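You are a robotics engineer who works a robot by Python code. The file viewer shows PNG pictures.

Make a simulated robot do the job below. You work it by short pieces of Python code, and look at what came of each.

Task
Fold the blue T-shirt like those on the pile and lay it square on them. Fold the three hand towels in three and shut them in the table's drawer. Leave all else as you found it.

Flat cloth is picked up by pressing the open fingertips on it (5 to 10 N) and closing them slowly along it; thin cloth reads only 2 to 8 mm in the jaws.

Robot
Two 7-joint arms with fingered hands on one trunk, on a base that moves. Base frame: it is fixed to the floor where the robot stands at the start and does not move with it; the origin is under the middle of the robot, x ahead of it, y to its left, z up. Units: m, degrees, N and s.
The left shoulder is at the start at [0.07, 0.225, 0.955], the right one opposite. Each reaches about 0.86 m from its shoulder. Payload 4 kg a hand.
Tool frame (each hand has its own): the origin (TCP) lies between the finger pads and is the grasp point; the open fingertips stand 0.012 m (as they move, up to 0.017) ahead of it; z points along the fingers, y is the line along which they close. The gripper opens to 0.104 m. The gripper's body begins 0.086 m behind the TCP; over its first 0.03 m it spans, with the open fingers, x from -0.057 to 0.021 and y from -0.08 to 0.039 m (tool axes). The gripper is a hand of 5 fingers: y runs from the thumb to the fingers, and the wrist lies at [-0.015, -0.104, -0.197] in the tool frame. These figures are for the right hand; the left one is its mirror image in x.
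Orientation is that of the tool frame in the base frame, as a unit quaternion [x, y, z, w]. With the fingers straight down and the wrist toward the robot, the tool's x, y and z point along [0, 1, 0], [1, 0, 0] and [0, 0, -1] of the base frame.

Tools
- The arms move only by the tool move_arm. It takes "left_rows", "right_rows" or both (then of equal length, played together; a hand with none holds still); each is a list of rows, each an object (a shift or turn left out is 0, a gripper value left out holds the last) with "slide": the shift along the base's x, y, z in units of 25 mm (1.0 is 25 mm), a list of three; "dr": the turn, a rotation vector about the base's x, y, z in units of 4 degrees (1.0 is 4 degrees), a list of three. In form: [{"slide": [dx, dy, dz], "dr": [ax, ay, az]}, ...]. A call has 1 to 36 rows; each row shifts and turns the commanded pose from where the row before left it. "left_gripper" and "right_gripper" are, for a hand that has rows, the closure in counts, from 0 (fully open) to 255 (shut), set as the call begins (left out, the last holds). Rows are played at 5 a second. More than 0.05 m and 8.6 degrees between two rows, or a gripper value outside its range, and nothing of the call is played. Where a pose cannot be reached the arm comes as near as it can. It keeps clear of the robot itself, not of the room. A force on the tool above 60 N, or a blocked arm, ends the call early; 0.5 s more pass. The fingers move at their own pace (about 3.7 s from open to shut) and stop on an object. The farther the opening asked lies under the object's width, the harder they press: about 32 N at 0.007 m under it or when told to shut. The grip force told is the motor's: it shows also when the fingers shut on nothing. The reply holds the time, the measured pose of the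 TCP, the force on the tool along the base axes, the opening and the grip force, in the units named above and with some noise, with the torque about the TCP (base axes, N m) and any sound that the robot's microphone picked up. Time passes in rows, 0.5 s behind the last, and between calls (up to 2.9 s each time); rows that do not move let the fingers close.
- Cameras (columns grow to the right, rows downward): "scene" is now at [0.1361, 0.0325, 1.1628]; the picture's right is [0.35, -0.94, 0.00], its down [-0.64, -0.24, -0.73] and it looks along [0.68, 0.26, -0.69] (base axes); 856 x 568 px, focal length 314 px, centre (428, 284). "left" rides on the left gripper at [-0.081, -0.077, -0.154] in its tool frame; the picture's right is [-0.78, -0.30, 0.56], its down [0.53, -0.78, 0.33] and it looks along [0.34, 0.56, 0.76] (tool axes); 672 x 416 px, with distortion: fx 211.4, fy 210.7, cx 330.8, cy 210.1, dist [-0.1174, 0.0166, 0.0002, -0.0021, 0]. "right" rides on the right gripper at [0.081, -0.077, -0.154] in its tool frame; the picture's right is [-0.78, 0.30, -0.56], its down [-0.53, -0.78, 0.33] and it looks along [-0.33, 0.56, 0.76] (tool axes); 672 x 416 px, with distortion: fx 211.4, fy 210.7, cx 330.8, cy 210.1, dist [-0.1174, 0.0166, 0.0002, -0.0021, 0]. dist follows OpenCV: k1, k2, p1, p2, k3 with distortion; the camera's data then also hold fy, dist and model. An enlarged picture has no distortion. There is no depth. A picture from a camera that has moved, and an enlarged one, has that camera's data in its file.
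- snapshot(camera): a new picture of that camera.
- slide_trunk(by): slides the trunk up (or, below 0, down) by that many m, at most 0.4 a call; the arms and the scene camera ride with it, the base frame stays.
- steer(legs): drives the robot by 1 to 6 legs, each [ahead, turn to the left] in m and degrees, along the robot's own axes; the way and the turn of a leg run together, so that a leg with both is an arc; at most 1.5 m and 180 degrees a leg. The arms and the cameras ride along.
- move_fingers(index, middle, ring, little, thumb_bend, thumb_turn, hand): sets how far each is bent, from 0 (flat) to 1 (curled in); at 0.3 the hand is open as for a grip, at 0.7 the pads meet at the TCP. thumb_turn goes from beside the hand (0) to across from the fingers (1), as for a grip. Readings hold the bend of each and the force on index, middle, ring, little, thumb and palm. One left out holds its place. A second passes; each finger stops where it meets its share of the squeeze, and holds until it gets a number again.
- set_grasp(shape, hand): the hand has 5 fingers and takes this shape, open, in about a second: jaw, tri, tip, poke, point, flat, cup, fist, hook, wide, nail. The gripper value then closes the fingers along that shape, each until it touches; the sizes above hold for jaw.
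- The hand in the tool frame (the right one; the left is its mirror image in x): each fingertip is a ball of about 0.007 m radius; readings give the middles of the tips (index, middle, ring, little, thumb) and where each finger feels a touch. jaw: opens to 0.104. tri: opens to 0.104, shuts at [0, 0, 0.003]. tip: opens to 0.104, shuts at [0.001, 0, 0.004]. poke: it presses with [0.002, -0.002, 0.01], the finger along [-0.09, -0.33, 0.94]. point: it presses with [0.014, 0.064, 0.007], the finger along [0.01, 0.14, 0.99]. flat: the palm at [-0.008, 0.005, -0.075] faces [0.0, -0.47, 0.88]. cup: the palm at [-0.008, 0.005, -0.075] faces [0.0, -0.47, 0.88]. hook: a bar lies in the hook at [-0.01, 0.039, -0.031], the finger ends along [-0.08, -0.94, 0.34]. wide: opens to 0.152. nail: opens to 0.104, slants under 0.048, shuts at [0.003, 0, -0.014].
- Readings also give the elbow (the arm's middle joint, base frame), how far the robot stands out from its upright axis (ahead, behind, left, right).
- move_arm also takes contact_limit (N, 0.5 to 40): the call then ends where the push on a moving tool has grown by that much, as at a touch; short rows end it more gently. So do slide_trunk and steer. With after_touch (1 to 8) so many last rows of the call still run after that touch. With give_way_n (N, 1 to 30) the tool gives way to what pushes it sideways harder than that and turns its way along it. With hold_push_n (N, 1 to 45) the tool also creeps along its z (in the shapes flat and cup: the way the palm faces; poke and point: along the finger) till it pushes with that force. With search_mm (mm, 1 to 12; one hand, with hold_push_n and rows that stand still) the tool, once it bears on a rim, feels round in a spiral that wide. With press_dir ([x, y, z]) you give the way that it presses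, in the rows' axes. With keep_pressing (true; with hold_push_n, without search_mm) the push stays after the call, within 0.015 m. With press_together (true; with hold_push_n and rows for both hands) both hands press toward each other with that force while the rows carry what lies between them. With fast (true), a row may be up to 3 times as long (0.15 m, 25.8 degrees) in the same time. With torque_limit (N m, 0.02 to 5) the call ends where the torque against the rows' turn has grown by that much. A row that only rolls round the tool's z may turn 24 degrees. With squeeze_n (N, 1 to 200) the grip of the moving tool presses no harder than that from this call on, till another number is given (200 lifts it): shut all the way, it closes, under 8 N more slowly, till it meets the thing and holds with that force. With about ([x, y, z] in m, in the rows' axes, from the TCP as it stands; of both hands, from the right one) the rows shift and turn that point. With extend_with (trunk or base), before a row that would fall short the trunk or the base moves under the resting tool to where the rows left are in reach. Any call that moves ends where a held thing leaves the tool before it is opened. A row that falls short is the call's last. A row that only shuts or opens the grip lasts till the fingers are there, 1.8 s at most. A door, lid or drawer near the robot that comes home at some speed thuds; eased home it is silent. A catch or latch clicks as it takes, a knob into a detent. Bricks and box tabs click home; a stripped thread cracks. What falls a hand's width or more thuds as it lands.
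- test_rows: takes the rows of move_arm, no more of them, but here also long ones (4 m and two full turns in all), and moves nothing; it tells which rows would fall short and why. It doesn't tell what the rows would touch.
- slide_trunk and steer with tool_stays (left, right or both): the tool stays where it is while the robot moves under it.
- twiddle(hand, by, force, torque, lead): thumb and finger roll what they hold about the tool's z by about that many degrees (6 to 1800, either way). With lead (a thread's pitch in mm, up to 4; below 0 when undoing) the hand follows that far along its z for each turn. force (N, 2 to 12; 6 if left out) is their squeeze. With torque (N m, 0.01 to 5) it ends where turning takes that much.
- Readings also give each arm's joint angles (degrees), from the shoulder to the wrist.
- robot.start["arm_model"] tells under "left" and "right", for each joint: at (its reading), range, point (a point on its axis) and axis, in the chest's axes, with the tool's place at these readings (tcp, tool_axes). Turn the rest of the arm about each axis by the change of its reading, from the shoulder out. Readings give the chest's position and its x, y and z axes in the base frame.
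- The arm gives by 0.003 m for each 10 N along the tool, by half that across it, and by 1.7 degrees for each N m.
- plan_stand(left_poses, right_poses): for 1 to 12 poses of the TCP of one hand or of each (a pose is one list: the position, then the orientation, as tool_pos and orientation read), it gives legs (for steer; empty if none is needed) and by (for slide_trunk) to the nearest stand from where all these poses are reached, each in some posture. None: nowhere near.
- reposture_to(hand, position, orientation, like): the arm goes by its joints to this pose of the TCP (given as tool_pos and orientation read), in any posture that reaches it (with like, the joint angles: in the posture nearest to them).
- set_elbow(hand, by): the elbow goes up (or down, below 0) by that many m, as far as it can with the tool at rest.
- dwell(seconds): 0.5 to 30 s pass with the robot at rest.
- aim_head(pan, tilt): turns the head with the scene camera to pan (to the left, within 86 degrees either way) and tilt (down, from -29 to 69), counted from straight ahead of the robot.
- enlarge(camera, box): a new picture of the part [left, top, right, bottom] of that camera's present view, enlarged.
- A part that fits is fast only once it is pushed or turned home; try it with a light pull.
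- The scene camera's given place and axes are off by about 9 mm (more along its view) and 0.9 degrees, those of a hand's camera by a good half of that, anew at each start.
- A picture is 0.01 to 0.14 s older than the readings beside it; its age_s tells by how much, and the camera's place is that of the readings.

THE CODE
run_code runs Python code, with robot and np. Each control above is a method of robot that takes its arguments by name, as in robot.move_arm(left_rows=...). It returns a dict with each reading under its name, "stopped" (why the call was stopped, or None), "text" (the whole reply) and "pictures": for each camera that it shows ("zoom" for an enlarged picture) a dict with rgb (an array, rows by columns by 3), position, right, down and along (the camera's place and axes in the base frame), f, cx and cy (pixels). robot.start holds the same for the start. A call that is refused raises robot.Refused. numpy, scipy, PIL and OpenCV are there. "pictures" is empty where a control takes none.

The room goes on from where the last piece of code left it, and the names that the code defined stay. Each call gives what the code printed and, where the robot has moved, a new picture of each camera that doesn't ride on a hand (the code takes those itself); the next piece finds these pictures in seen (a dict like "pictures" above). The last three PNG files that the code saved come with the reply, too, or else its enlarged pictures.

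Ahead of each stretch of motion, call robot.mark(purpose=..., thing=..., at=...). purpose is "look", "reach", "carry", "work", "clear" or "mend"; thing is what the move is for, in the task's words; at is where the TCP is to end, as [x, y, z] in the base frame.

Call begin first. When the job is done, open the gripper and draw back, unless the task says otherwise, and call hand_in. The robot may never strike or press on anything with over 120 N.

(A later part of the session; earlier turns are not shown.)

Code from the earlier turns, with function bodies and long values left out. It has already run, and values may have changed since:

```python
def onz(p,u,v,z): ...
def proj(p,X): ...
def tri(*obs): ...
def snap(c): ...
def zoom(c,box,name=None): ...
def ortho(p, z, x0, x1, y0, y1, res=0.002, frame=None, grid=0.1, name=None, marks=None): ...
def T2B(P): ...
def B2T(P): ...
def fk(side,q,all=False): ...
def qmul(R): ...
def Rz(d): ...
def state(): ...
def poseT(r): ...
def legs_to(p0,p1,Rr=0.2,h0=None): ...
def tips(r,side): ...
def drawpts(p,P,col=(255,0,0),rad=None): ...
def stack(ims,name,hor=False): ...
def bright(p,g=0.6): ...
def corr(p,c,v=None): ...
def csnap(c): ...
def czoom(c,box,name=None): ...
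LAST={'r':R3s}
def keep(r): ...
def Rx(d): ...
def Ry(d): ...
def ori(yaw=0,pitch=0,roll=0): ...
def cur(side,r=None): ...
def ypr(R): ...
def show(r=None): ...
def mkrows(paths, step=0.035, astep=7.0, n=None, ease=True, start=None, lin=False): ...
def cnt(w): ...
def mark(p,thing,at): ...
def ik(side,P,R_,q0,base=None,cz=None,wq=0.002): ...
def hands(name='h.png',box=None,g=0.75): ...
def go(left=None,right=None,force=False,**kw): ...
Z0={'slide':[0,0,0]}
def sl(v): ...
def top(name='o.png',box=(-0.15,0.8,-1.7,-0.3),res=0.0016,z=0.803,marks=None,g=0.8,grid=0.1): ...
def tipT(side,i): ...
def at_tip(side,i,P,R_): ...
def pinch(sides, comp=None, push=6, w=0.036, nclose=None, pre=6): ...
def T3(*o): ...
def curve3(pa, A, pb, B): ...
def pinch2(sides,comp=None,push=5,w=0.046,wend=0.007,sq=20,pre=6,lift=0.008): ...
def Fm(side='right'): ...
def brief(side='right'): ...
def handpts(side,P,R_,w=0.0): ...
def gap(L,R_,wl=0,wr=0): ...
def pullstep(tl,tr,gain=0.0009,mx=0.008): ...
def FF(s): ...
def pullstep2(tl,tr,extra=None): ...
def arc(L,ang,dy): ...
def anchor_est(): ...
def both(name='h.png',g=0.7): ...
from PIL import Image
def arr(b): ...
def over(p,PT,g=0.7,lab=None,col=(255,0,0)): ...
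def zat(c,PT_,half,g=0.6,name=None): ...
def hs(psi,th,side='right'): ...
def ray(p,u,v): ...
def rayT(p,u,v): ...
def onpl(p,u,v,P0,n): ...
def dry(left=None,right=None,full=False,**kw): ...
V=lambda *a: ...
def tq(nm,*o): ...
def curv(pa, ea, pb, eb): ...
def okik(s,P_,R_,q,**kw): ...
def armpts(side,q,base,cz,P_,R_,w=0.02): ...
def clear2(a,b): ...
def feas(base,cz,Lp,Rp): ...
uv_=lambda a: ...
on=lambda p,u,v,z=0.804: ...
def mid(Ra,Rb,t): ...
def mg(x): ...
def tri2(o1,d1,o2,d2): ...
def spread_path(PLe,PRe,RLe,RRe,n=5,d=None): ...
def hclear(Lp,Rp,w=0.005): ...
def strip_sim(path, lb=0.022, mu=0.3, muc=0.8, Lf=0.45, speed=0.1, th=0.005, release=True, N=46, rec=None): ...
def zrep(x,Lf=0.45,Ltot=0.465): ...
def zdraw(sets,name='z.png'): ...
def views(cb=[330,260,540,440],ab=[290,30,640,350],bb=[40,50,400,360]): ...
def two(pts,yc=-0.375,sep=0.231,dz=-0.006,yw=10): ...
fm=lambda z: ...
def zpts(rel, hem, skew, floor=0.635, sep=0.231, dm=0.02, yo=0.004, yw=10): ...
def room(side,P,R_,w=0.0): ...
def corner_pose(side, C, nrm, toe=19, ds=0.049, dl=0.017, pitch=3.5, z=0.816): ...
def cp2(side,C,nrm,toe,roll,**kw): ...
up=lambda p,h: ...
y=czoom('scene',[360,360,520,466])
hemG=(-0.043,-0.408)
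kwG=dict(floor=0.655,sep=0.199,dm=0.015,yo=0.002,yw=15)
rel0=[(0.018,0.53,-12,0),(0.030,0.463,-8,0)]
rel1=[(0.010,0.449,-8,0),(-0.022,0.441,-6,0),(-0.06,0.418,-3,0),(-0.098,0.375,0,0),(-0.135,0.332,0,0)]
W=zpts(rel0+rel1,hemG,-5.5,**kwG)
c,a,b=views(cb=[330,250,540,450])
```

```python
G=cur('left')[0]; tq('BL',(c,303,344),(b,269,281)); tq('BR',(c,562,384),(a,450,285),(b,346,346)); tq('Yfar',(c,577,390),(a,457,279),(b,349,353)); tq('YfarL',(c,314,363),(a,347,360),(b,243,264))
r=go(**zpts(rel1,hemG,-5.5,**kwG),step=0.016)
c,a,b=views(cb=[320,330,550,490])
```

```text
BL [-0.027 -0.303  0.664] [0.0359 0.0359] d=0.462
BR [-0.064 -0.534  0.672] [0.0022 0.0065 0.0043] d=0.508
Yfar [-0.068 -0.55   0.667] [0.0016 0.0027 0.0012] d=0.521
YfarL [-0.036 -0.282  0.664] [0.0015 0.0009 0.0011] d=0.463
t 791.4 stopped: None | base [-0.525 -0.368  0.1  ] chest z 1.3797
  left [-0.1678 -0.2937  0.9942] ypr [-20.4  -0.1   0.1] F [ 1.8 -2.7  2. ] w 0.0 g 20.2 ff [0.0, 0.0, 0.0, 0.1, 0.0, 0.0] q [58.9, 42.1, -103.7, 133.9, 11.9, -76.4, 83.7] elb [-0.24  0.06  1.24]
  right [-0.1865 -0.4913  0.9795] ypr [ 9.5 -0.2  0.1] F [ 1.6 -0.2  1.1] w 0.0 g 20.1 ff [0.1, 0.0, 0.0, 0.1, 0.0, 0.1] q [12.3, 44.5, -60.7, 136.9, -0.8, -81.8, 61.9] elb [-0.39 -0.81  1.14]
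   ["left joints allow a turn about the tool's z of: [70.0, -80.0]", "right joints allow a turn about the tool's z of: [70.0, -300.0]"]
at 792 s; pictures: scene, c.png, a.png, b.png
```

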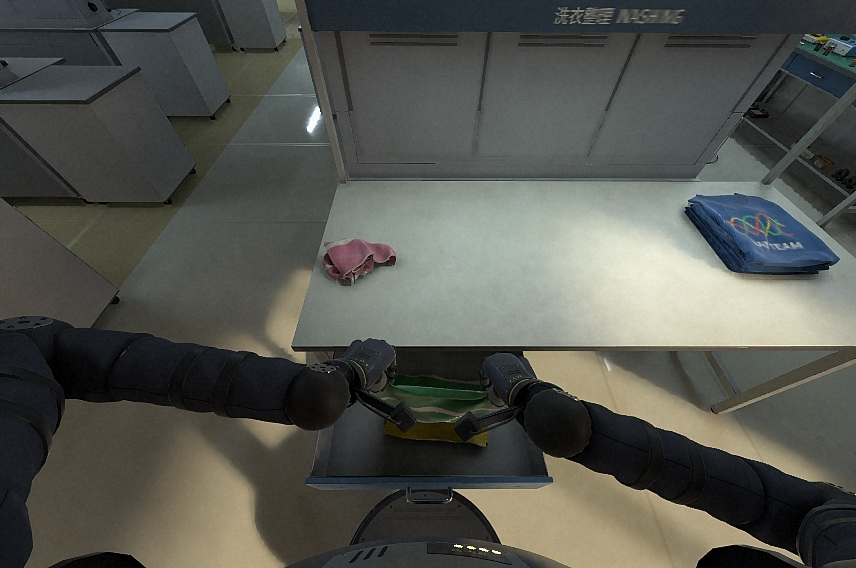

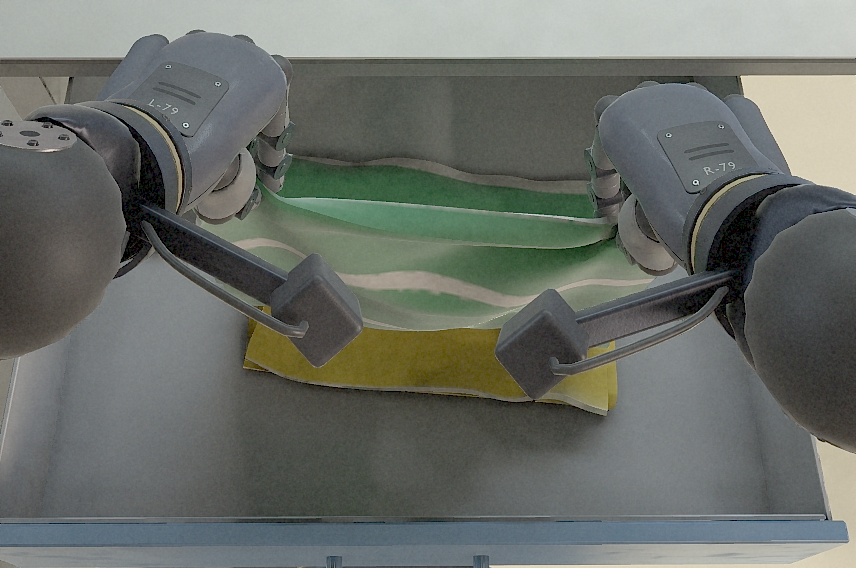

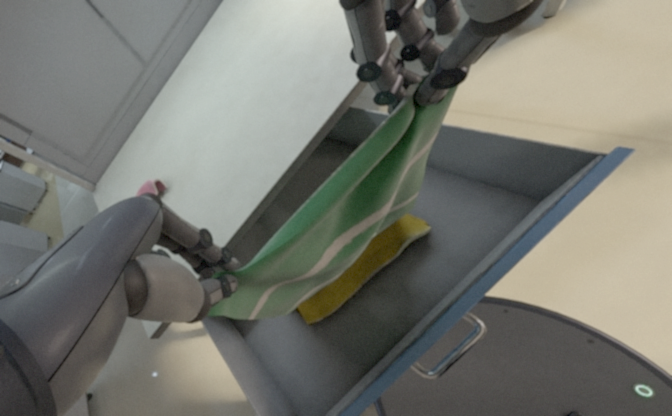

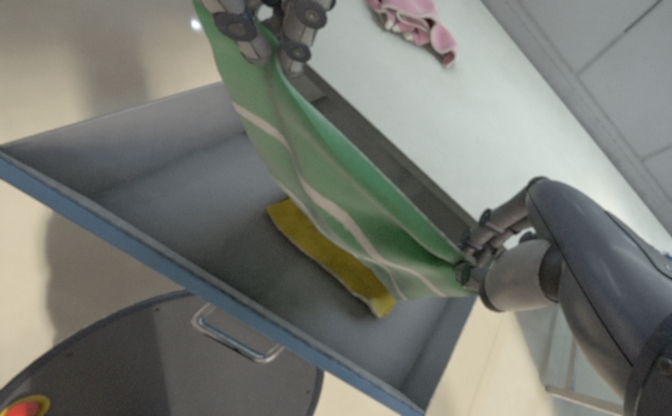

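```python
for q in [(295,155),(350,161),(400,157),(470,173),(586,181)]: print(on(c,*q,0.657))
for q in [(370,327),(430,330),(490,326)]: print('bulge',on(c,*q,0.69))
print('yellow',on(c,245,355,0.655),on(c,605,413,0.66))
```

```text
[-0.0197 -0.2874  0.657 ]
[-0.0252 -0.3341  0.657 ]
[-0.0219 -0.3764  0.657 ]
[-0.0361 -0.435   0.657 ]
[-0.0435 -0.5317  0.657 ]
bulge [-0.1658 -0.353   0.69  ]
bulge [-0.1682 -0.3976  0.69  ]
bulge [-0.1657 -0.4423  0.69  ]
yellow [-0.1765 -0.2573  0.655 ] [-0.2192 -0.5262  0.66  ]
at 792 s; pictures: none, as the robot has not moved
```

```python
hemG=(-0.031,-0.410)
relA=[(-0.153,0.320,0,0)]; relA2=[(-0.075,0.26,-14,0),(-0.004,0.195,-28,0)]
relB=[(-0.008,0.17,-30,0),(-0.018,0.135,-28,0.1),(-0.05,0.085,-15,0.5),(-0.115,0.042,-5,1)]
W=zpts(relA+relA2+relB,hemG,-5.5,**kwG)
print([(room('left',*l),room('right',*r_)) for l,r_ in zip(W['left'],W['right'])],dry(**W,step=0.018))
r=go(**zpts(relA+relA2,hemG,-5.5,**kwG),step=0.016)
c=czoom('scene',[320,320,550,480]); Image.fromarray(arr(bright(c,0.5))).save('c.png')
```

```text
[(0.229, 0.22), (0.137, 0.141), (0.053, 0.047), (0.029, 0.033), (0.011, 0.036), (0.031, 0.049), (0.07, 0.063)] (25, 'every row is in reach')
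t 795.9 stopped: None | base [-0.525 -0.368  0.1  ] chest z 1.3801
  left [-0.0255 -0.3087  0.8572] ypr [-21.  -27.9   0.2] F [ 1.9 -0.3  2.1] w 0.0 g 20.0 ff [0.0, 0.1, 0.0, 0.0, 0.0, 0.0] q [41.6, 32.2, -101.9, 89.2, -41.3, -48.7, 111.8] elb [-0.27  0.01  1.16]
  right [-0.0444 -0.507   0.8423] ypr [  9.4 -27.7  -0.3] F [ 0.9 -0.5 -1.1] w 0.0 g 19.7 ff [0.1, 0.0, 0.0, 0.0, 0.1, 0.0] q [6.2, 33.0, -55.7, 91.8, -50.7, -37.1, 91.9] elb [-0.41 -0.76  1.1 ]
   ["left joints allow a turn about the tool's z of: [300.0, -160.0]", "right joints allow a turn about the tool's z of: [100.0, -310.0]"]
at 796 s; pictures: scene, c.png
```

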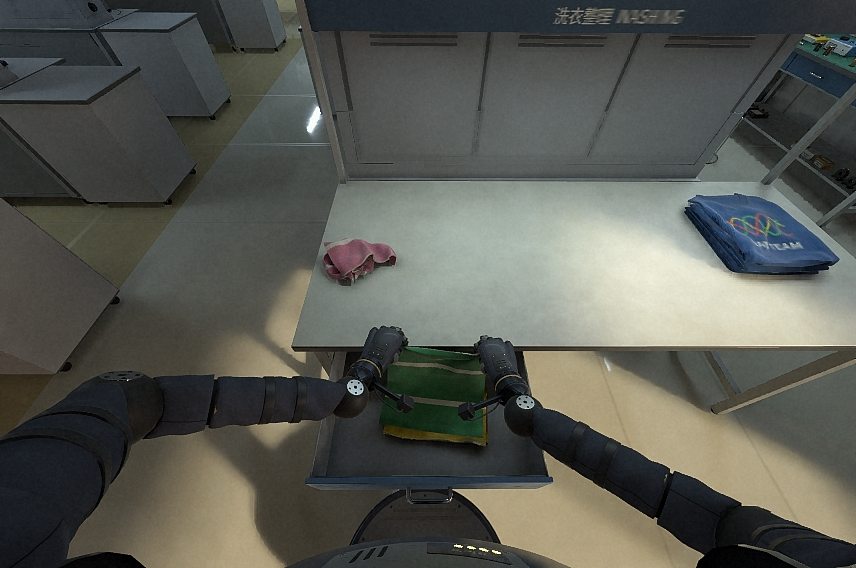

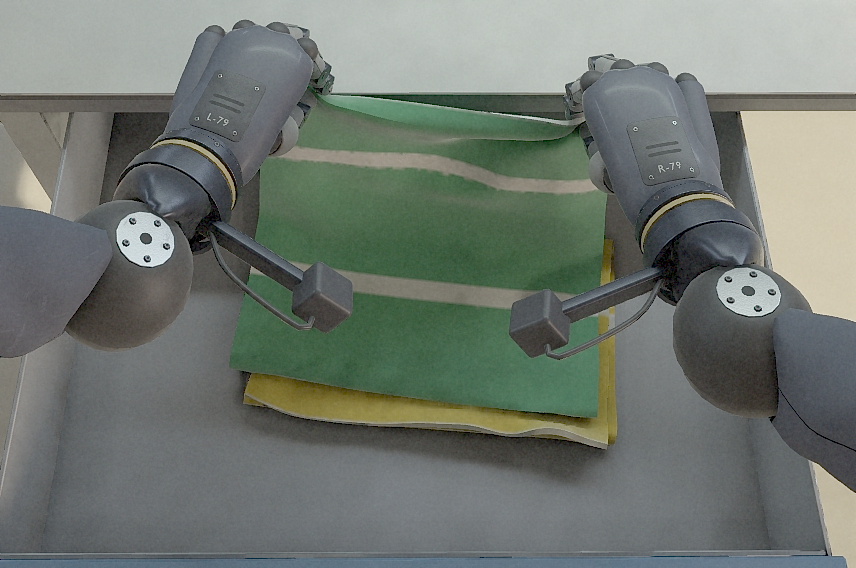

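```python
for nm,q,z in [('fL',(230,366),0.675),('fM',(410,397),0.675),('fR',(597,417),0.675),('sL',(252,266),0.665),('sM',(430,291),0.665),('sR',(513,298),0.665),('eL',(258,220),0.67),('eR',(603,240),0.67)]: print(nm,on(c,*q,z))
```

```text
fL [-0.1639 -0.2471  0.675 ]
fM [-0.1865 -0.3827  0.675 ]
fR [-0.2011 -0.5203  0.675 ]
sL [-0.0857 -0.2568  0.665 ]
sM [-0.1063 -0.3997  0.665 ]
sR [-0.1121 -0.4653  0.665 ]
eL [-0.0498 -0.2595  0.67  ]
eR [-0.068  -0.5413  0.67  ]
at 796 s; pictures: none, as the robot has not moved
```

```python
relB=[(-0.008,0.17,-30,0),(-0.018,0.135,-28,0.1),(-0.05,0.088,-15,0.5),(-0.118,0.046,-7,1)]
W=zpts(relB,(-0.031,-0.409),-6.3,**kwG)
print([(room('left',*l),room('right',*r_)) for l,r_ in zip(W['left'],W['right'])])
mark('work','green hand towel',V(-0.15,-0.395,0.70))
r=go(**W,step=0.016)
c=czoom('scene',[320,340,550,500]); Image.fromarray(arr(bright(c,0.5))).save('c.png'); both('h.png',0.6)
```

```text
[(0.029, 0.035), (0.009, 0.038), (0.029, 0.051), (0.067, 0.058)]
t 799.7 stopped: None | base [-0.525 -0.368  0.1  ] chest z 1.3798
  left [-0.144  -0.2944  0.702 ] ypr [-21.1  -7.2   0.2] F [ 3.1 -2.1  1.5] w 0.0 g 20.4 ff [0.0, 0.0, 0.0, 0.1, 0.1, 0.0] q [32.0, 23.9, -108.0, 72.3, -31.6, -42.4, 111.3] elb [-0.3  -0.03  1.11]
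  right [-0.1516 -0.4936  0.7008] ypr [ 8.6 -7.   0.3] F [3.3 0.6 0.6] w 0.0 g 20.3 ff [0.0, 0.0, 0.1, 0.0, 0.0, 0.0] q [3.2, 25.3, -61.1, 75.1, -39.3, -34.8, 87.1] elb [-0.43 -0.72  1.08]
   ["left joints allow a turn about the tool's z of: [310.0, -120.0]", "right joints allow a turn about the tool's z of: [90.0, -320.0]"]
at 800 s; pictures: scene, c.png, h.png
```

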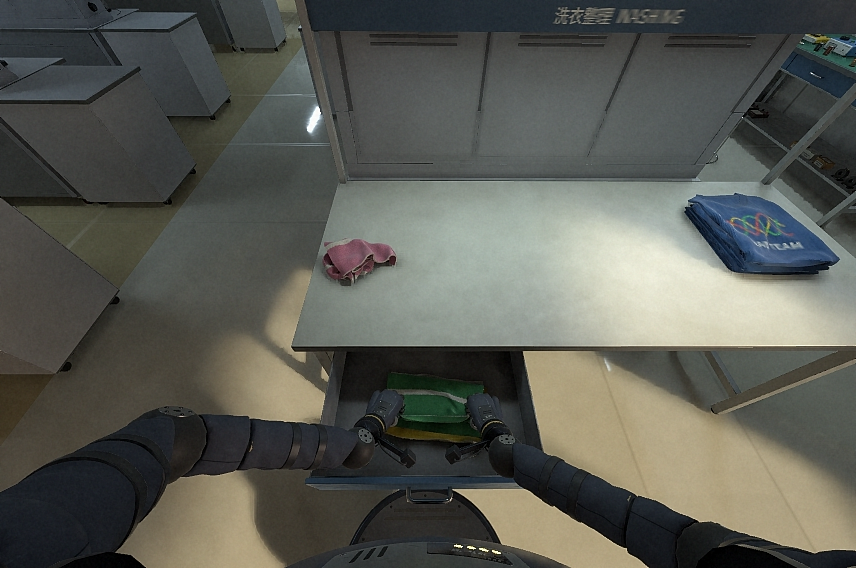

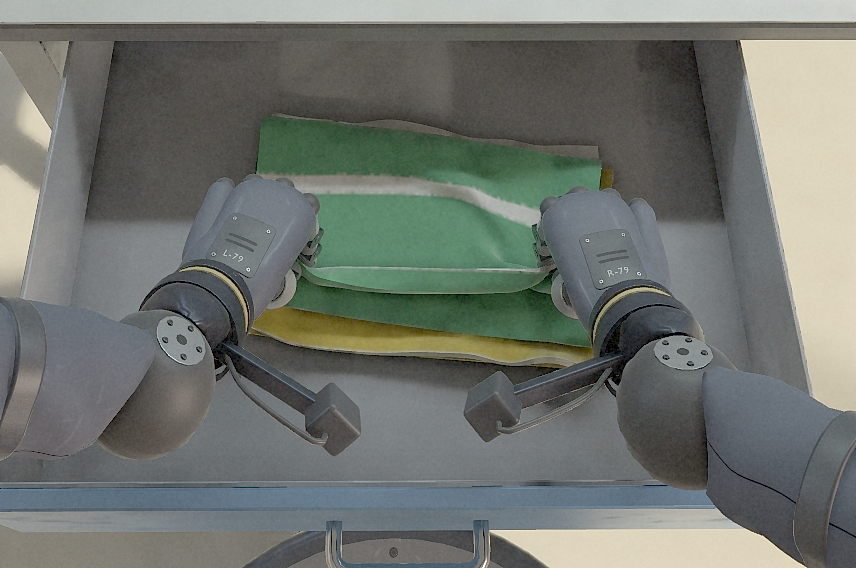

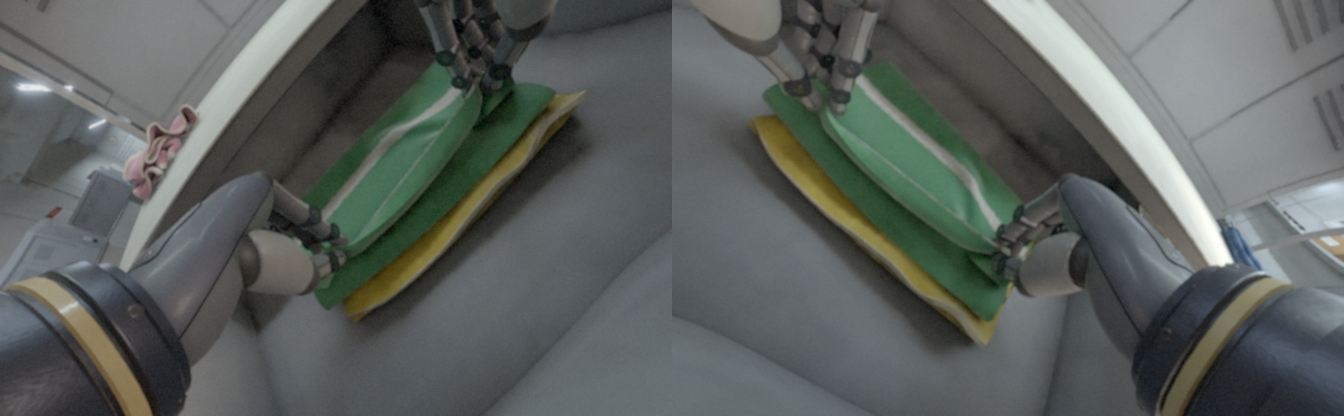

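```python
r=go(left=[(V(-0.158,-0.294,0.692),ori(-21,-12))],right=[(V(-0.169,-0.493,0.692),ori(9,-12))],step=0.008,quiet=True)
mark('clear','green hand towel',V(-0.15,-0.39,0.83))
r=keep(robot.move_arm(left_rows=[Z0]*5,right_rows=[Z0]*5,left_gripper=cnt(0.03),right_gripper=cnt(0.03)));print(r['stopped'],r['left_width'],r['right_width'])
hands('h.png',box=[240,170,450,340])
```

```text
None 0.0316 0.0302
at 803 s; pictures: scene, h.png
```

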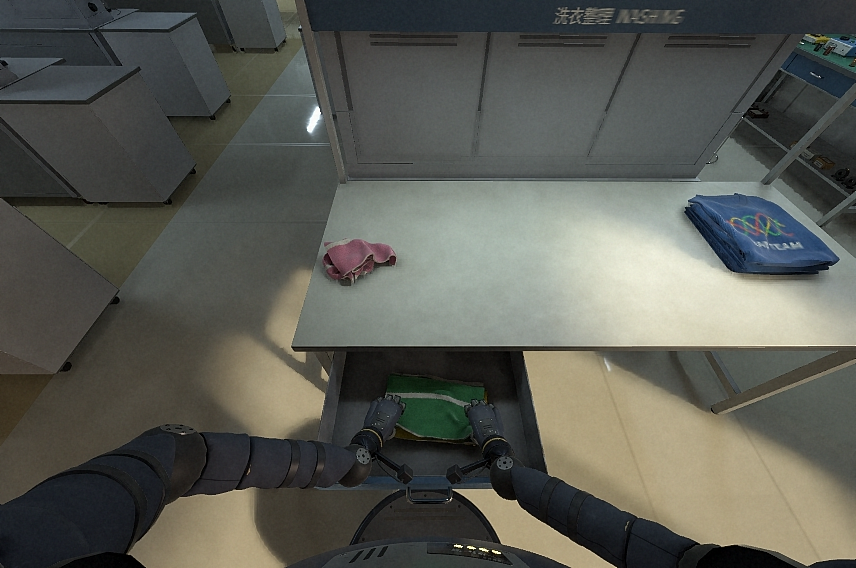

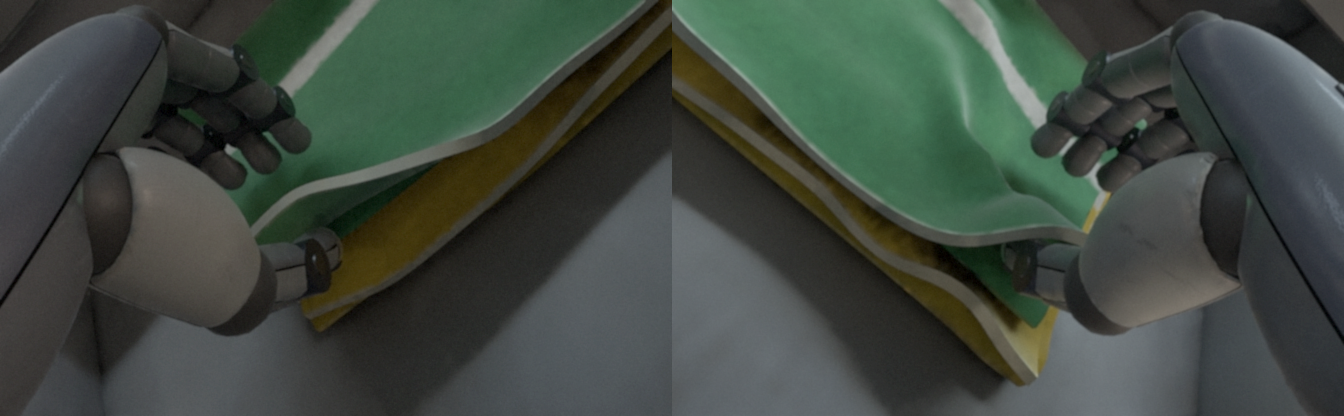

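```python
Lw=[(V(-0.176,-0.262,0.697),ori(-21,-8)),(V(-0.178,-0.235,0.73),ori(-20,-5)),(V(-0.13,-0.20,0.85),ori(-15,-12)),(V(-0.02,-0.17,0.94),ori(-10,-28))]
Rw=[(V(-0.188,-0.528,0.697),ori(9,-8)),(V(-0.188,-0.552,0.73),ori(10,-5)),(V(-0.13,-0.53,0.85),ori(15,-12)),(V(0.0,-0.43,0.94),ori(25,-28))]
print([(room('left',*l,0.03),room('right',*r_,0.03),hclear(l,r_)) for l,r_ in zip(Lw,Rw)])
r=go(left=Lw,right=Rw,step=0.024)
c=czoom('scene',[340,350,530,480]); Image.fromarray(arr(bright(c,0.5))).save('c.png'); both('h.png',0.6)
```

```text
[(0.043, 0.035, 0.099), (0.065, 0.046, 0.146), (0.104, 0.104, 0.168), (0.127, 0.123, 0.132)]
t 807.1 stopped: None | base [-0.525 -0.368  0.1  ] chest z 1.3799
  left [-0.0198 -0.17    0.9396] ypr [-10.1 -28.   -0. ] F [ 0.9 -1.7  0.7] w 0.0316 g 0.0 ff [0.0, 0.0, 0.1, 0.0, 0.1, 0.0] q [47.2, 54.6, -100.3, 108.5, -34.4, -51.7, 110.9] elb [-0.31  0.11  1.24]
  right [ 0.0011 -0.4299  0.9396] ypr [ 24.9 -27.8  -0.1] F [ 1.7 -2.4 -1.9] w 0.03 g 0.0 ff [0.1, 0.0, 0.0, 0.1, 0.0, 0.1] q [23.5, 35.0, -63.7, 101.1, -20.6, -35.0, 66.8] elb [-0.34 -0.77  1.13]
   ["left joints allow a turn about the tool's z of: [300.0, -150.0]", "right joints allow a turn about the tool's z of: [100.0, -310.0]"]
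at 807 s; pictures: scene, c.png, h.png
```

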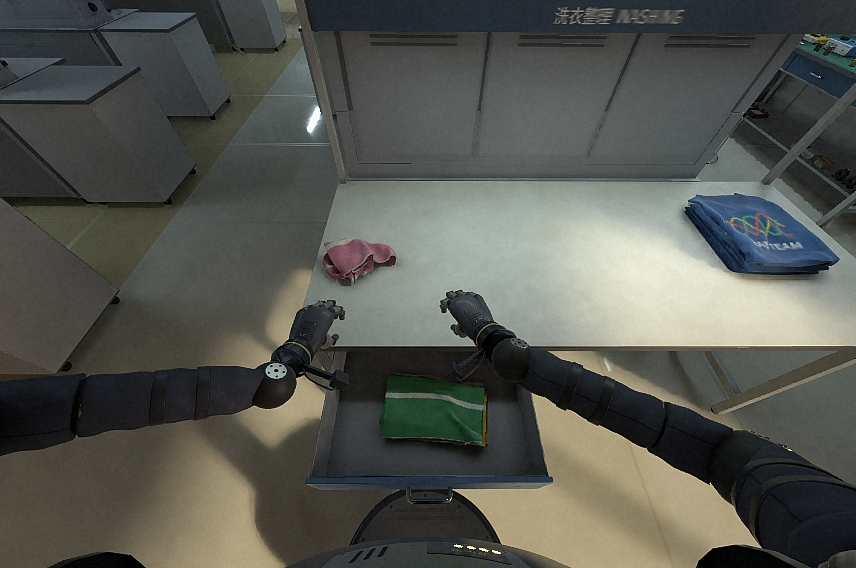

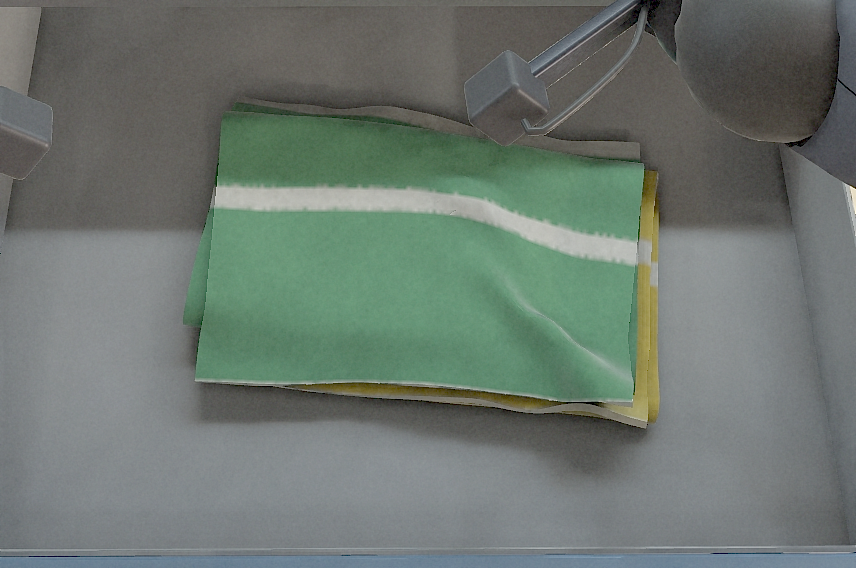

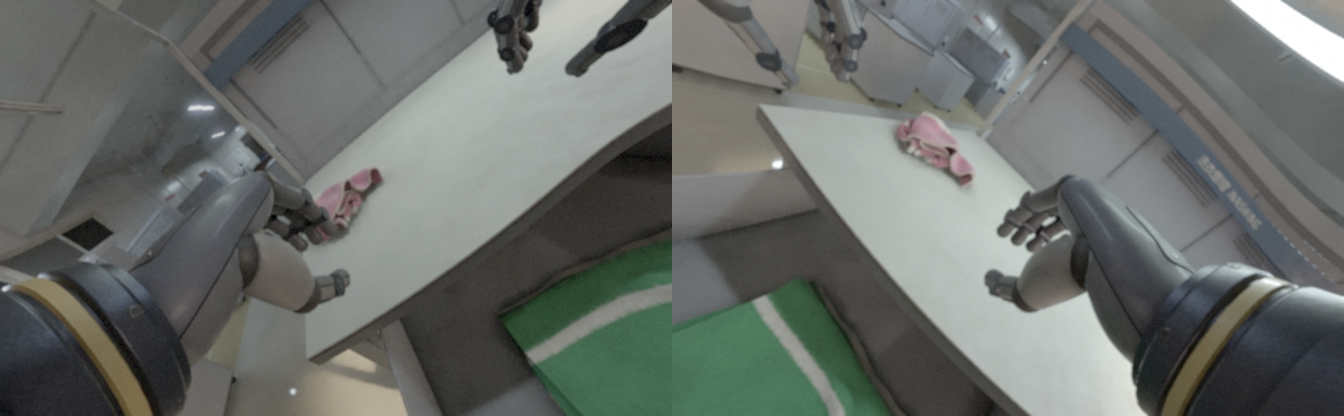

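```python
for nm,q,z in [('hemL',(238,97),0.655),('f2L',(223,112),0.675),('f1L',(183,323),0.668),('topL',(196,380),0.675),('hemR',(640,143),0.655),('f2R',(644,164),0.678),('topR',(633,400),0.68)]: print(nm,on(c,*q,z))
c=czoom('scene',[310,225,410,292]); Image.fromarray(arr(bright(c,0.7))).save('c.png')
a=czoom('left',[295,155,400,250]); Image.fromarray(arr(bright(a,0.7))).save('a.png')
b=czoom('right',[205,105,325,195]); Image.fromarray(arr(bright(b,0.7))).save('b.png')
```

```text
hemL [-0.0142 -0.2688  0.655 ]
f2L [-0.0328 -0.2617  0.675 ]
f1L [-0.1642 -0.2455  0.668 ]
topL [-0.1981 -0.2571  0.675 ]
hemR [-0.0481 -0.5435  0.655 ]
f2R [-0.0706 -0.5401  0.678 ]
topR [-0.2117 -0.5166  0.68  ]
at 807 s; pictures: c.png, a.png, b.png
```

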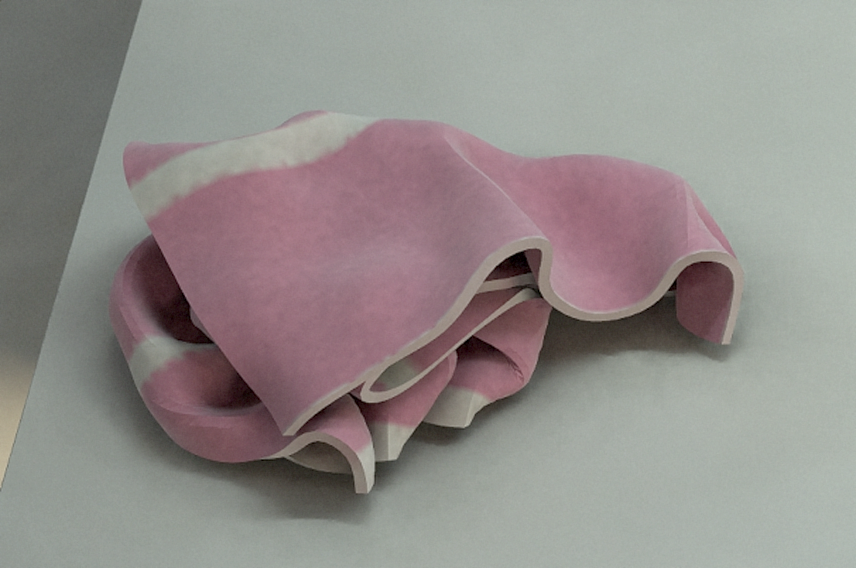

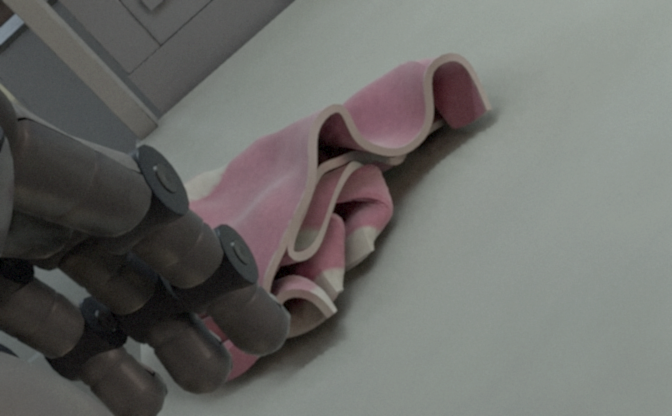

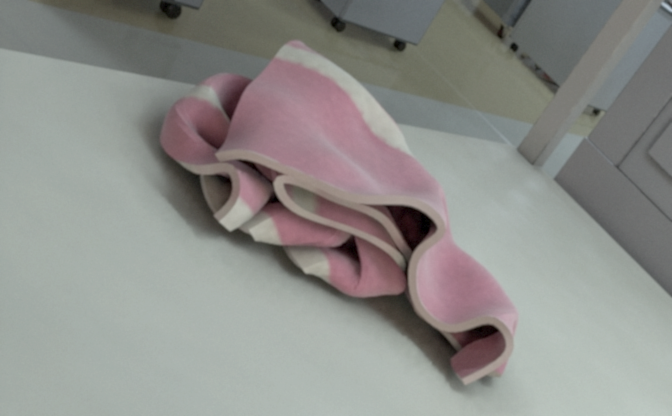

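```python
RM=ori(-40,-14)
print(room('left',V(-0.187,-0.269,0.676),RM,0.045),room('left',V(-0.187,-0.269,0.676),ori(-50,-14),0.045))
Lw=[(V(-0.13,-0.24,0.83),ori(-30,-18)),(V(-0.187,-0.266,0.735),RM)]
print(dry(left=Lw+[(V(-0.187,-0.269,0.676),RM)]))
mark('mend','green hand towel',V(-0.187,-0.269,0.678))
r=go(left=Lw,lg=cnt(0.04),step=0.028)
a=zat('left',V(-0.17,-0.28,0.675),75,0.55,'a.png'); c=zat('scene',V(-0.17,-0.29,0.675),30,0.5,'c.png'); b=csnap('right'); Image.fromarray(arr(bright(b,0.6))).save('b.png')
```

```text
0.016 0.026
(12, 'every row is in reach')
t 810.1 stopped: None | base [-0.525 -0.368  0.1  ] chest z 1.3795
  left [-0.1876 -0.2666  0.735 ] ypr [-39.9 -14.3  -0.3] F [ 3.2 -0.3  2.2] w 0.04 g 0.2 ff [0.0, 0.0, 0.0, 0.1, 0.0, 0.0] q [31.9, 36.5, -110.7, 82.9, -60.0, -34.0, 120.6] elb [-0.32  0.04  1.14]
  right [ 9.000e-04 -4.300e-01  9.395e-01] ypr [ 24.9 -27.8  -0.1] F [ 1.7 -1.1 -1.4] w 0.03 g 0.1 ff [0.0, 0.0, 0.0, 0.0, 0.0, 0.1] q [23.5, 35.1, -63.7, 101.2, -20.6, -35.1, 66.8] elb [-0.34 -0.77  1.13]
   ["left joints allow a turn about the tool's z of: [70.0, -190.0]"]
at 810 s; pictures: scene, a.png, c.png, b.png
```

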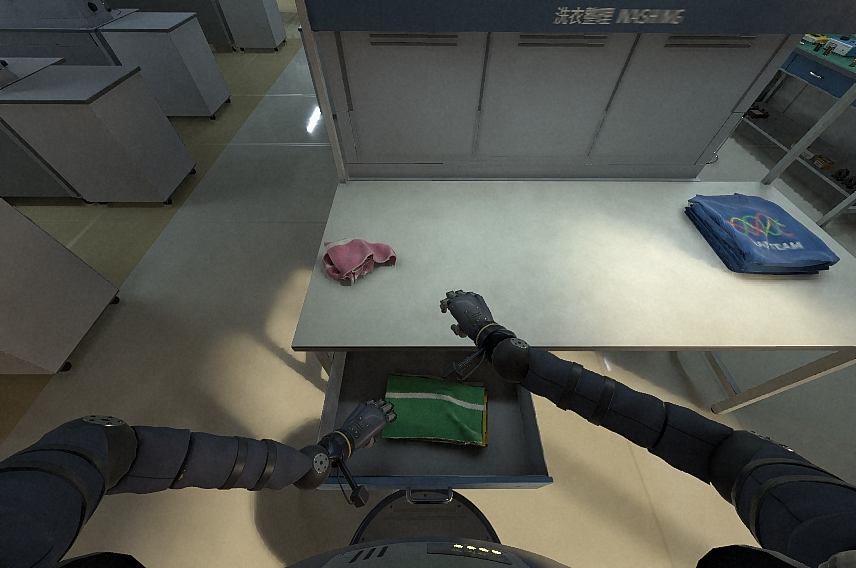

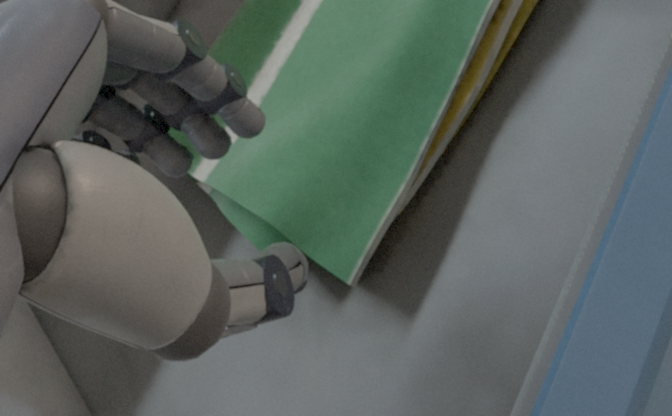

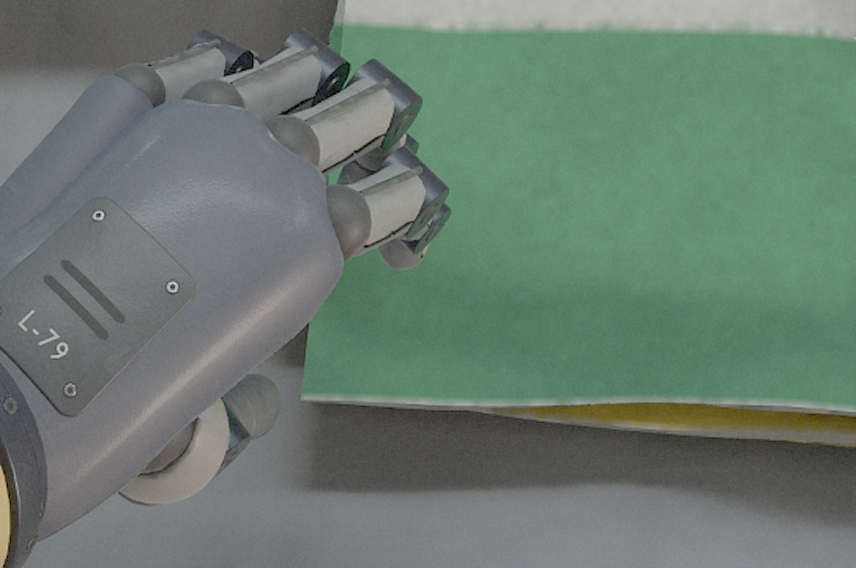

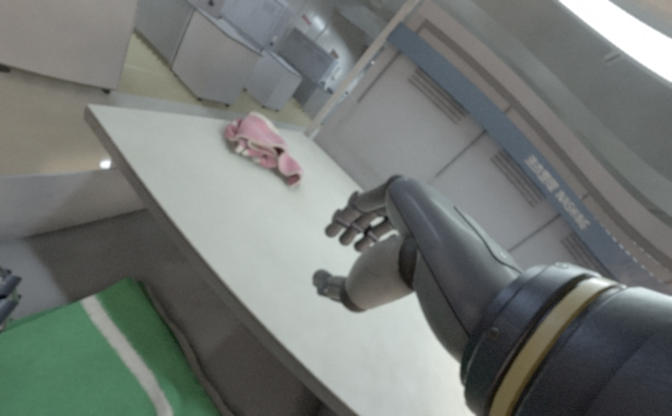

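```python
G=cur('left')[0]
Cn=tq('corner',(a,349,283),(c,303,399))
tq('stripe L',(a,200,181),(c,344,22))
print([on(a,*q,Cn[2]) for q in [(385,222),(420,160),(300,250),(260,222)]], 'fold1 L',on(a,255,250,0.668),'yellow',on(a,420,180,0.655))
print(B2T(tips(LAST['r'],'left')).round(4))
print(np.ravel(proj(c,tips(LAST['r'],'left')[0])),np.ravel(proj(c,tips(LAST['r'],'left')[4])))
```

```text
corner [-0.197 -0.255  0.667] [0.0011 0.0011] d=0.069
stripe L [-0.098 -0.26   0.681] [0.0012 0.0012] d=0.105
[array([-0.1986, -0.2821,  0.6673]), array([-0.2005, -0.312 ,  0.6673]), array([-0.1667, -0.2548,  0.6673]), array([-0.137 , -0.2564,  0.6673])] fold1 L [-0.1436 -0.244   0.668 ] yellow [-0.197  -0.3068  0.655 ]
[[-0.1709 -0.2885  0.7379]
 [-0.1602 -0.2756  0.7375]
 [-0.1495 -0.2637  0.7416]
 [-0.1415 -0.2503  0.7541]
 [-0.2074 -0.2493  0.7258]]
[405.55083004 230.42828633] [249.99938863 391.93503916]
at 810 s; pictures: none, as the robot has not moved
```

```python
qLn=np.array(LAST['r']['left_joint angles'])
for yaw in (-45,-55,-65,-80):
    print(yaw,[(pt,room('left',V(-0.188,-0.262,0.666),ori(yaw,pt),0.03),okik('left',V(-0.188,-0.262,0.666),ori(yaw,pt),qLn)[0].__bool__()) for pt in (-18,-24,-30,-36)])
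```

```text
-45 [(-18, 0.003, True), (-24, -0.01, True), (-30, -0.025, True), (-36, -0.036, False)]
-55 [(-18, 0.016, True), (-24, -0.003, True), (-30, -0.023, False), (-36, -0.034, False)]
-65 [(-18, 0.011, False), (-24, -0.005, False), (-30, -0.021, False), (-36, -0.034, False)]
-80 [(-18, 0.008, False), (-24, -0.009, False), (-30, -0.026, False), (-36, -0.041, False)]
at 810 s; pictures: none, as the robot has not moved
```

```python
b=czoom('right',[0,255,200,415]); Image.fromarray(arr(bright(b,0.5))).save('b.png')
c=czoom('scene',[372,362,462,422]); Image.fromarray(arr(bright(c,0.45))).save('c.png')
a=czoom('left',[230,120,430,290]); Image.fromarray(arr(bright(a,0.5))).save('a.png')
```

```text
at 810 s; pictures: b.png, c.png, a.png
```

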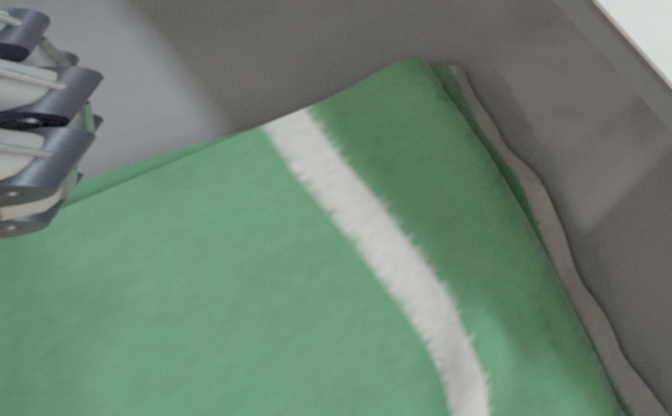

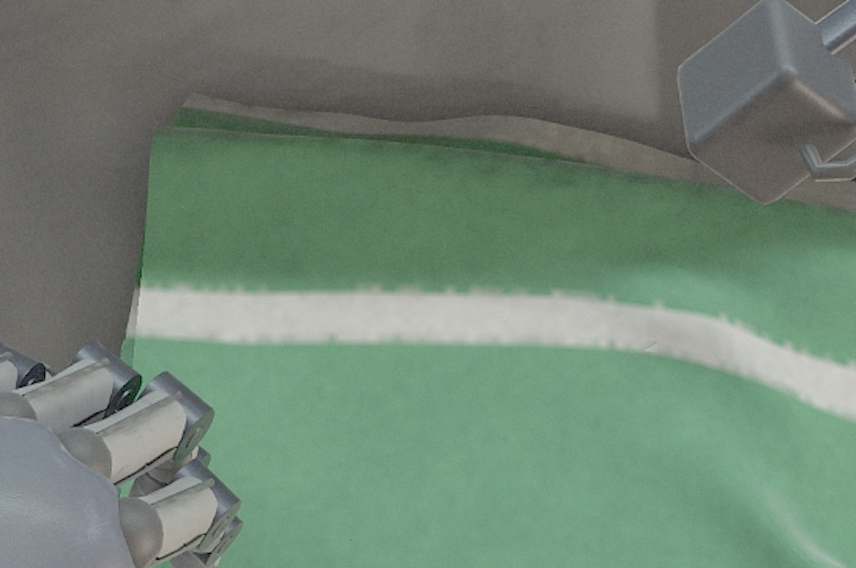

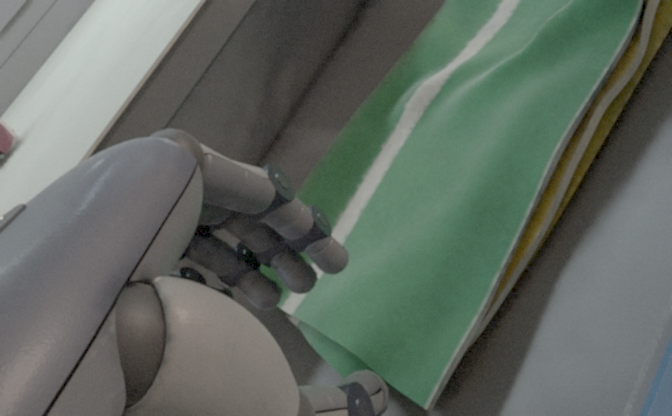

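```python
tq('stripe near',(c,136,336),(b,263,125),(a,293,314)); tq('stripe far',(c,141,287),(b,309,107),(a,281,308)); tq('hem',(c,192,94),(b,462,67))
E=curv(b,[(120,185),(200,152),(345,91),(375,74),(400,60),(418,57)],c,[(128,450),(136,336),(141,287),(148,200),(153,135),(156,128)])
```

```text
stripe near [-0.097 -0.261  0.678] [0.0003 0.0011 0.0011] d=0.107
stripe far [-0.082 -0.261  0.675] [0.0003 0.0014 0.0015] d=0.122
hem [-0.008 -0.269  0.641] [0.0005 0.0005] d=0.202
   (120, 185) [-0.1367 -0.265   0.6885] 0.0045
   (200, 152) [-0.1162 -0.2607  0.6758] 0.0001
   (345, 91) [-0.0678 -0.2606  0.6712] 0.0001
   (375, 74) [-0.0564 -0.2618  0.6791] 0.0
   (400, 60) [-0.0463 -0.2626  0.6855] 0.0001
   (418, 57) [-0.0355 -0.2613  0.6751] 0.0
at 810 s; pictures: none, as the robot has not moved
```

```python
qRn=np.array(LAST['r']['right_joint angles'])
for cz in (1.38,1.32,1.25):
  for yaw in (95,110,125):
    print(cz,yaw,[(pt,room('right',V(-0.185,-0.268,0.668),ori(yaw,pt,-10),0.04),okik('right',V(-0.185,-0.268,0.668),ori(yaw,pt,-10),qRn,cz=cz)[1:]) for pt in (20,32)])
print(ori(110,30,-10),ori(110,30,10))
```

```text
1.38 95 [(20, 0.05, ([25, -12, -82, 33, 34, -33, -41], 0.0)), (32, 0.053, ([27, -22, -90, 19, 31, -38, -34], 4.5))]
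1.38 110 [(20, 0.051, ([24, -13, -75, 31, 40, -36, -67], 0.0)), (32, 0.051, ([27, -22, -90, 19, 35, -37, -51], 2.1))]
1.38 125 [(20, 0.047, ([23, -15, -67, 27, 41, -40, -90], 0.0)), (32, 0.04, ([23, -22, -72, 19, 23, -40, -74], 0.0))]
1.32 95 [(20, 0.05, ([32, -2, -93, 58, 34, -44, -23], 0.0)), (32, 0.053, ([28, -11, -85, 48, 23, -57, -27], 0.0))]
1.32 110 [(20, 0.051, ([32, -2, -92, 57, 42, -45, -44], 0.0)), (32, 0.051, ([29, -10, -89, 50, 29, -55, -41], 0.0))]
1.32 125 [(20, 0.047, ([31, -3, -87, 55, 47, -48, -67], 0.0)), (32, 0.04, ([31, -8, -92, 52, 34, -54, -55], 0.0))]
1.25 95 [(20, 0.05, ([38, 3, -95, 76, 35, -55, -15], 0.0)), (32, 0.053, ([34, -5, -89, 68, 28, -69, -19], 0.0))]
1.25 110 [(20, 0.051, ([40, 3, -95, 75, 42, -54, -33], 0.0)), (32, 0.051, ([36, -4, -93, 70, 33, -67, -32], 0.0))]
1.25 125 [(20, 0.047, ([39, 3, -93, 74, 48, -56, -54], 0.0)), (32, 0.04, ([38, -3, -96, 71, 38, -65, -45], 0.0))]
[[-0.89572099 -0.29619813  0.33158796]
 [-0.41841204  0.81379768 -0.40331711]
 [-0.15038373 -0.5        -0.85286853]] [[-0.95511217 -0.29619813  0.00523613]
 [-0.25523613  0.81379768 -0.52209946]
 [ 0.15038373 -0.5        -0.85286853]]
at 810 s; pictures: none, as the robot has not moved
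```

```python
RS=ori(125,30,-15)
Lw=[(V(-0.15,-0.20,0.86),ori(-28,-18)),(V(-0.03,-0.10,0.97),ori(-15,-28)),(V(0.02,-0.08,1.0),ori(-12,-30))]
Rw=[(V(-0.06,-0.43,0.93),mid(cur('right')[1],RS,0.25)),(V(-0.15,-0.35,0.87),mid(cur('right')[1],RS,0.68)),(V(-0.197,-0.255,0.785),RS)]
print([hclear(l,r_,0.04) for l,r_ in zip(Lw,Rw)],dry(left=Lw,right=Rw))
mark('mend','green hand towel',V(-0.187,-0.269,0.67))
r=go(left=Lw,right=Rw,rg=cnt(0.04),quiet=True)
r=keep(robot.slide_trunk(by=-0.06)); show()
print(B2T(tips(r,'right')).round(4))
b=zat('right',V(-0.19,-0.26,0.675),70,0.55,'b.png')
```

```text
[0.184, 0.164, 0.107] (18, 'every row is in reach')
t 815.4 stopped: None | base [-0.525 -0.368  0.1  ] chest z 1.3203
  left [ 0.0204 -0.0796  0.9407] ypr [-12.3 -29.7   0.5] F [ 2.8 -1.5  0.9] w 0.04 g 0.1 ff [0.0, 0.1, 0.2, 0.1, 0.0, 0.1] q [56.4, 68.1, -99.5, 107.7, -35.3, -34.2, 115.2] elb [-0.34  0.15  1.24]
  right [-0.1969 -0.2557  0.7259] ypr [125.5  29.9 -15. ] F [ 1.1  0.7 -0.9] w 0.0384 g 0.1 ff [0.0, 0.1, 0.0, 0.0, 0.0, 0.0] q [48.1, -5.7, -114.6, 71.5, 43.8, -50.9, -33.4] elb [-0.22 -0.54  1.1 ]
[[-0.2122 -0.2422  0.7083]
 [-0.2003 -0.2301  0.7115]
 [-0.191  -0.2183  0.7177]
 [-0.1859 -0.2036  0.7312]
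 [-0.1809 -0.2768  0.7373]]
at 815 s; pictures: scene, b.png
```

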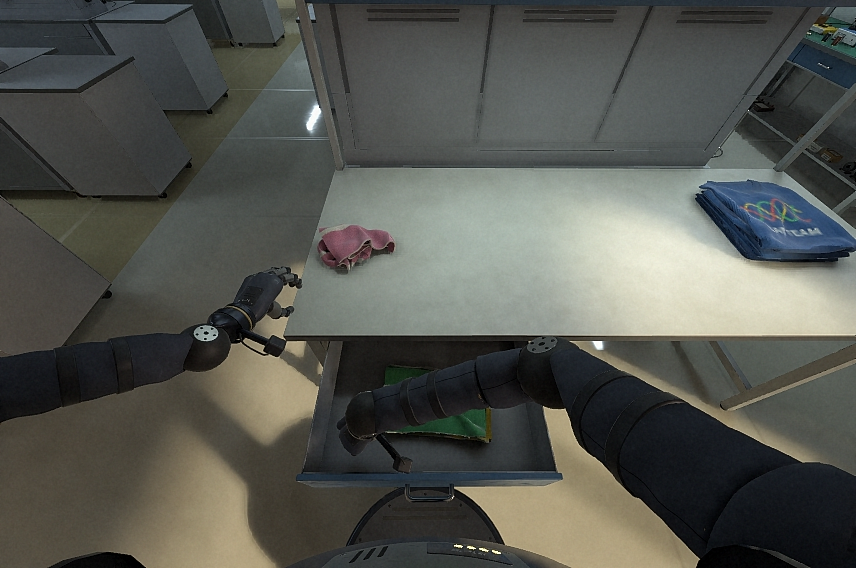

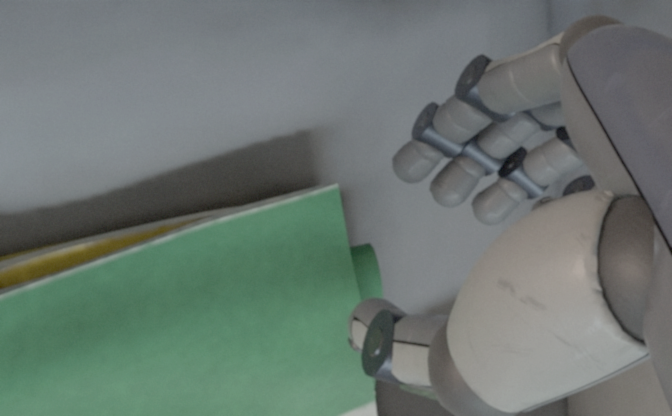

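```python
print(on(b,338,186,0.667),on(b,372,248,0.668),on(b,200,218,0.667))
RS=cur('right')[1]
W=[at_tip('right',0,V(-0.203,-0.241,0.668),RS),at_tip('right',0,V(-0.200,-0.245,0.653),RS),at_tip('right',0,V(-0.191,-0.265,0.653),RS)]
print([w[0].round(3) for w in W],[room('right',*w,0.04) for w in W])
r=go(right=W,step=0.012)
print(B2T(tips(r,'right')).round(4))
b=zat('right',V(-0.19,-0.26,0.675),65,0.55,'b.png')
```

```text
[-0.1933 -0.2577  0.667 ] [-0.1605 -0.2481  0.668 ] [-0.1995 -0.3117  0.667 ]
[array([-0.188, -0.254,  0.686]), array([-0.185, -0.258,  0.671]), array([-0.176, -0.278,  0.671])] [0.033, 0.036, 0.045]
t 817.6 stopped: None | base [-0.525 -0.368  0.1  ] chest z 1.3202
  left [ 0.0206 -0.0792  0.9401] ypr [-12.3 -29.6   0.5] F [ 2.6 -1.9  1.2] w 0.04 g 0.0 ff [0.0, 0.1, 0.0, 0.1, 0.1, 0.1] q [56.3, 68.1, -99.5, 107.6, -35.4, -34.2, 115.2] elb [-0.34  0.15  1.24]
  right [-0.1758 -0.2787  0.6699] ypr [125.6  29.9 -14.9] F [ 1.5  0.9 -0.3] w 0.0384 g 0.1 ff [0.0, 0.0, 0.0, 0.0, 0.0, 0.1] q [34.6, -3.5, -98.7, 58.0, 36.8, -48.1, -52.8] elb [-0.27 -0.55  1.05]
   ["right joints allow a turn about the tool's z of: [90.0, -20.0]"]
[[-0.1912 -0.2652  0.6524]
 [-0.1792 -0.2531  0.6555]
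 [-0.1699 -0.2413  0.6617]
 [-0.1648 -0.2266  0.6751]
 [-0.1598 -0.2998  0.6812]]
at 818 s; pictures: scene, b.png
```

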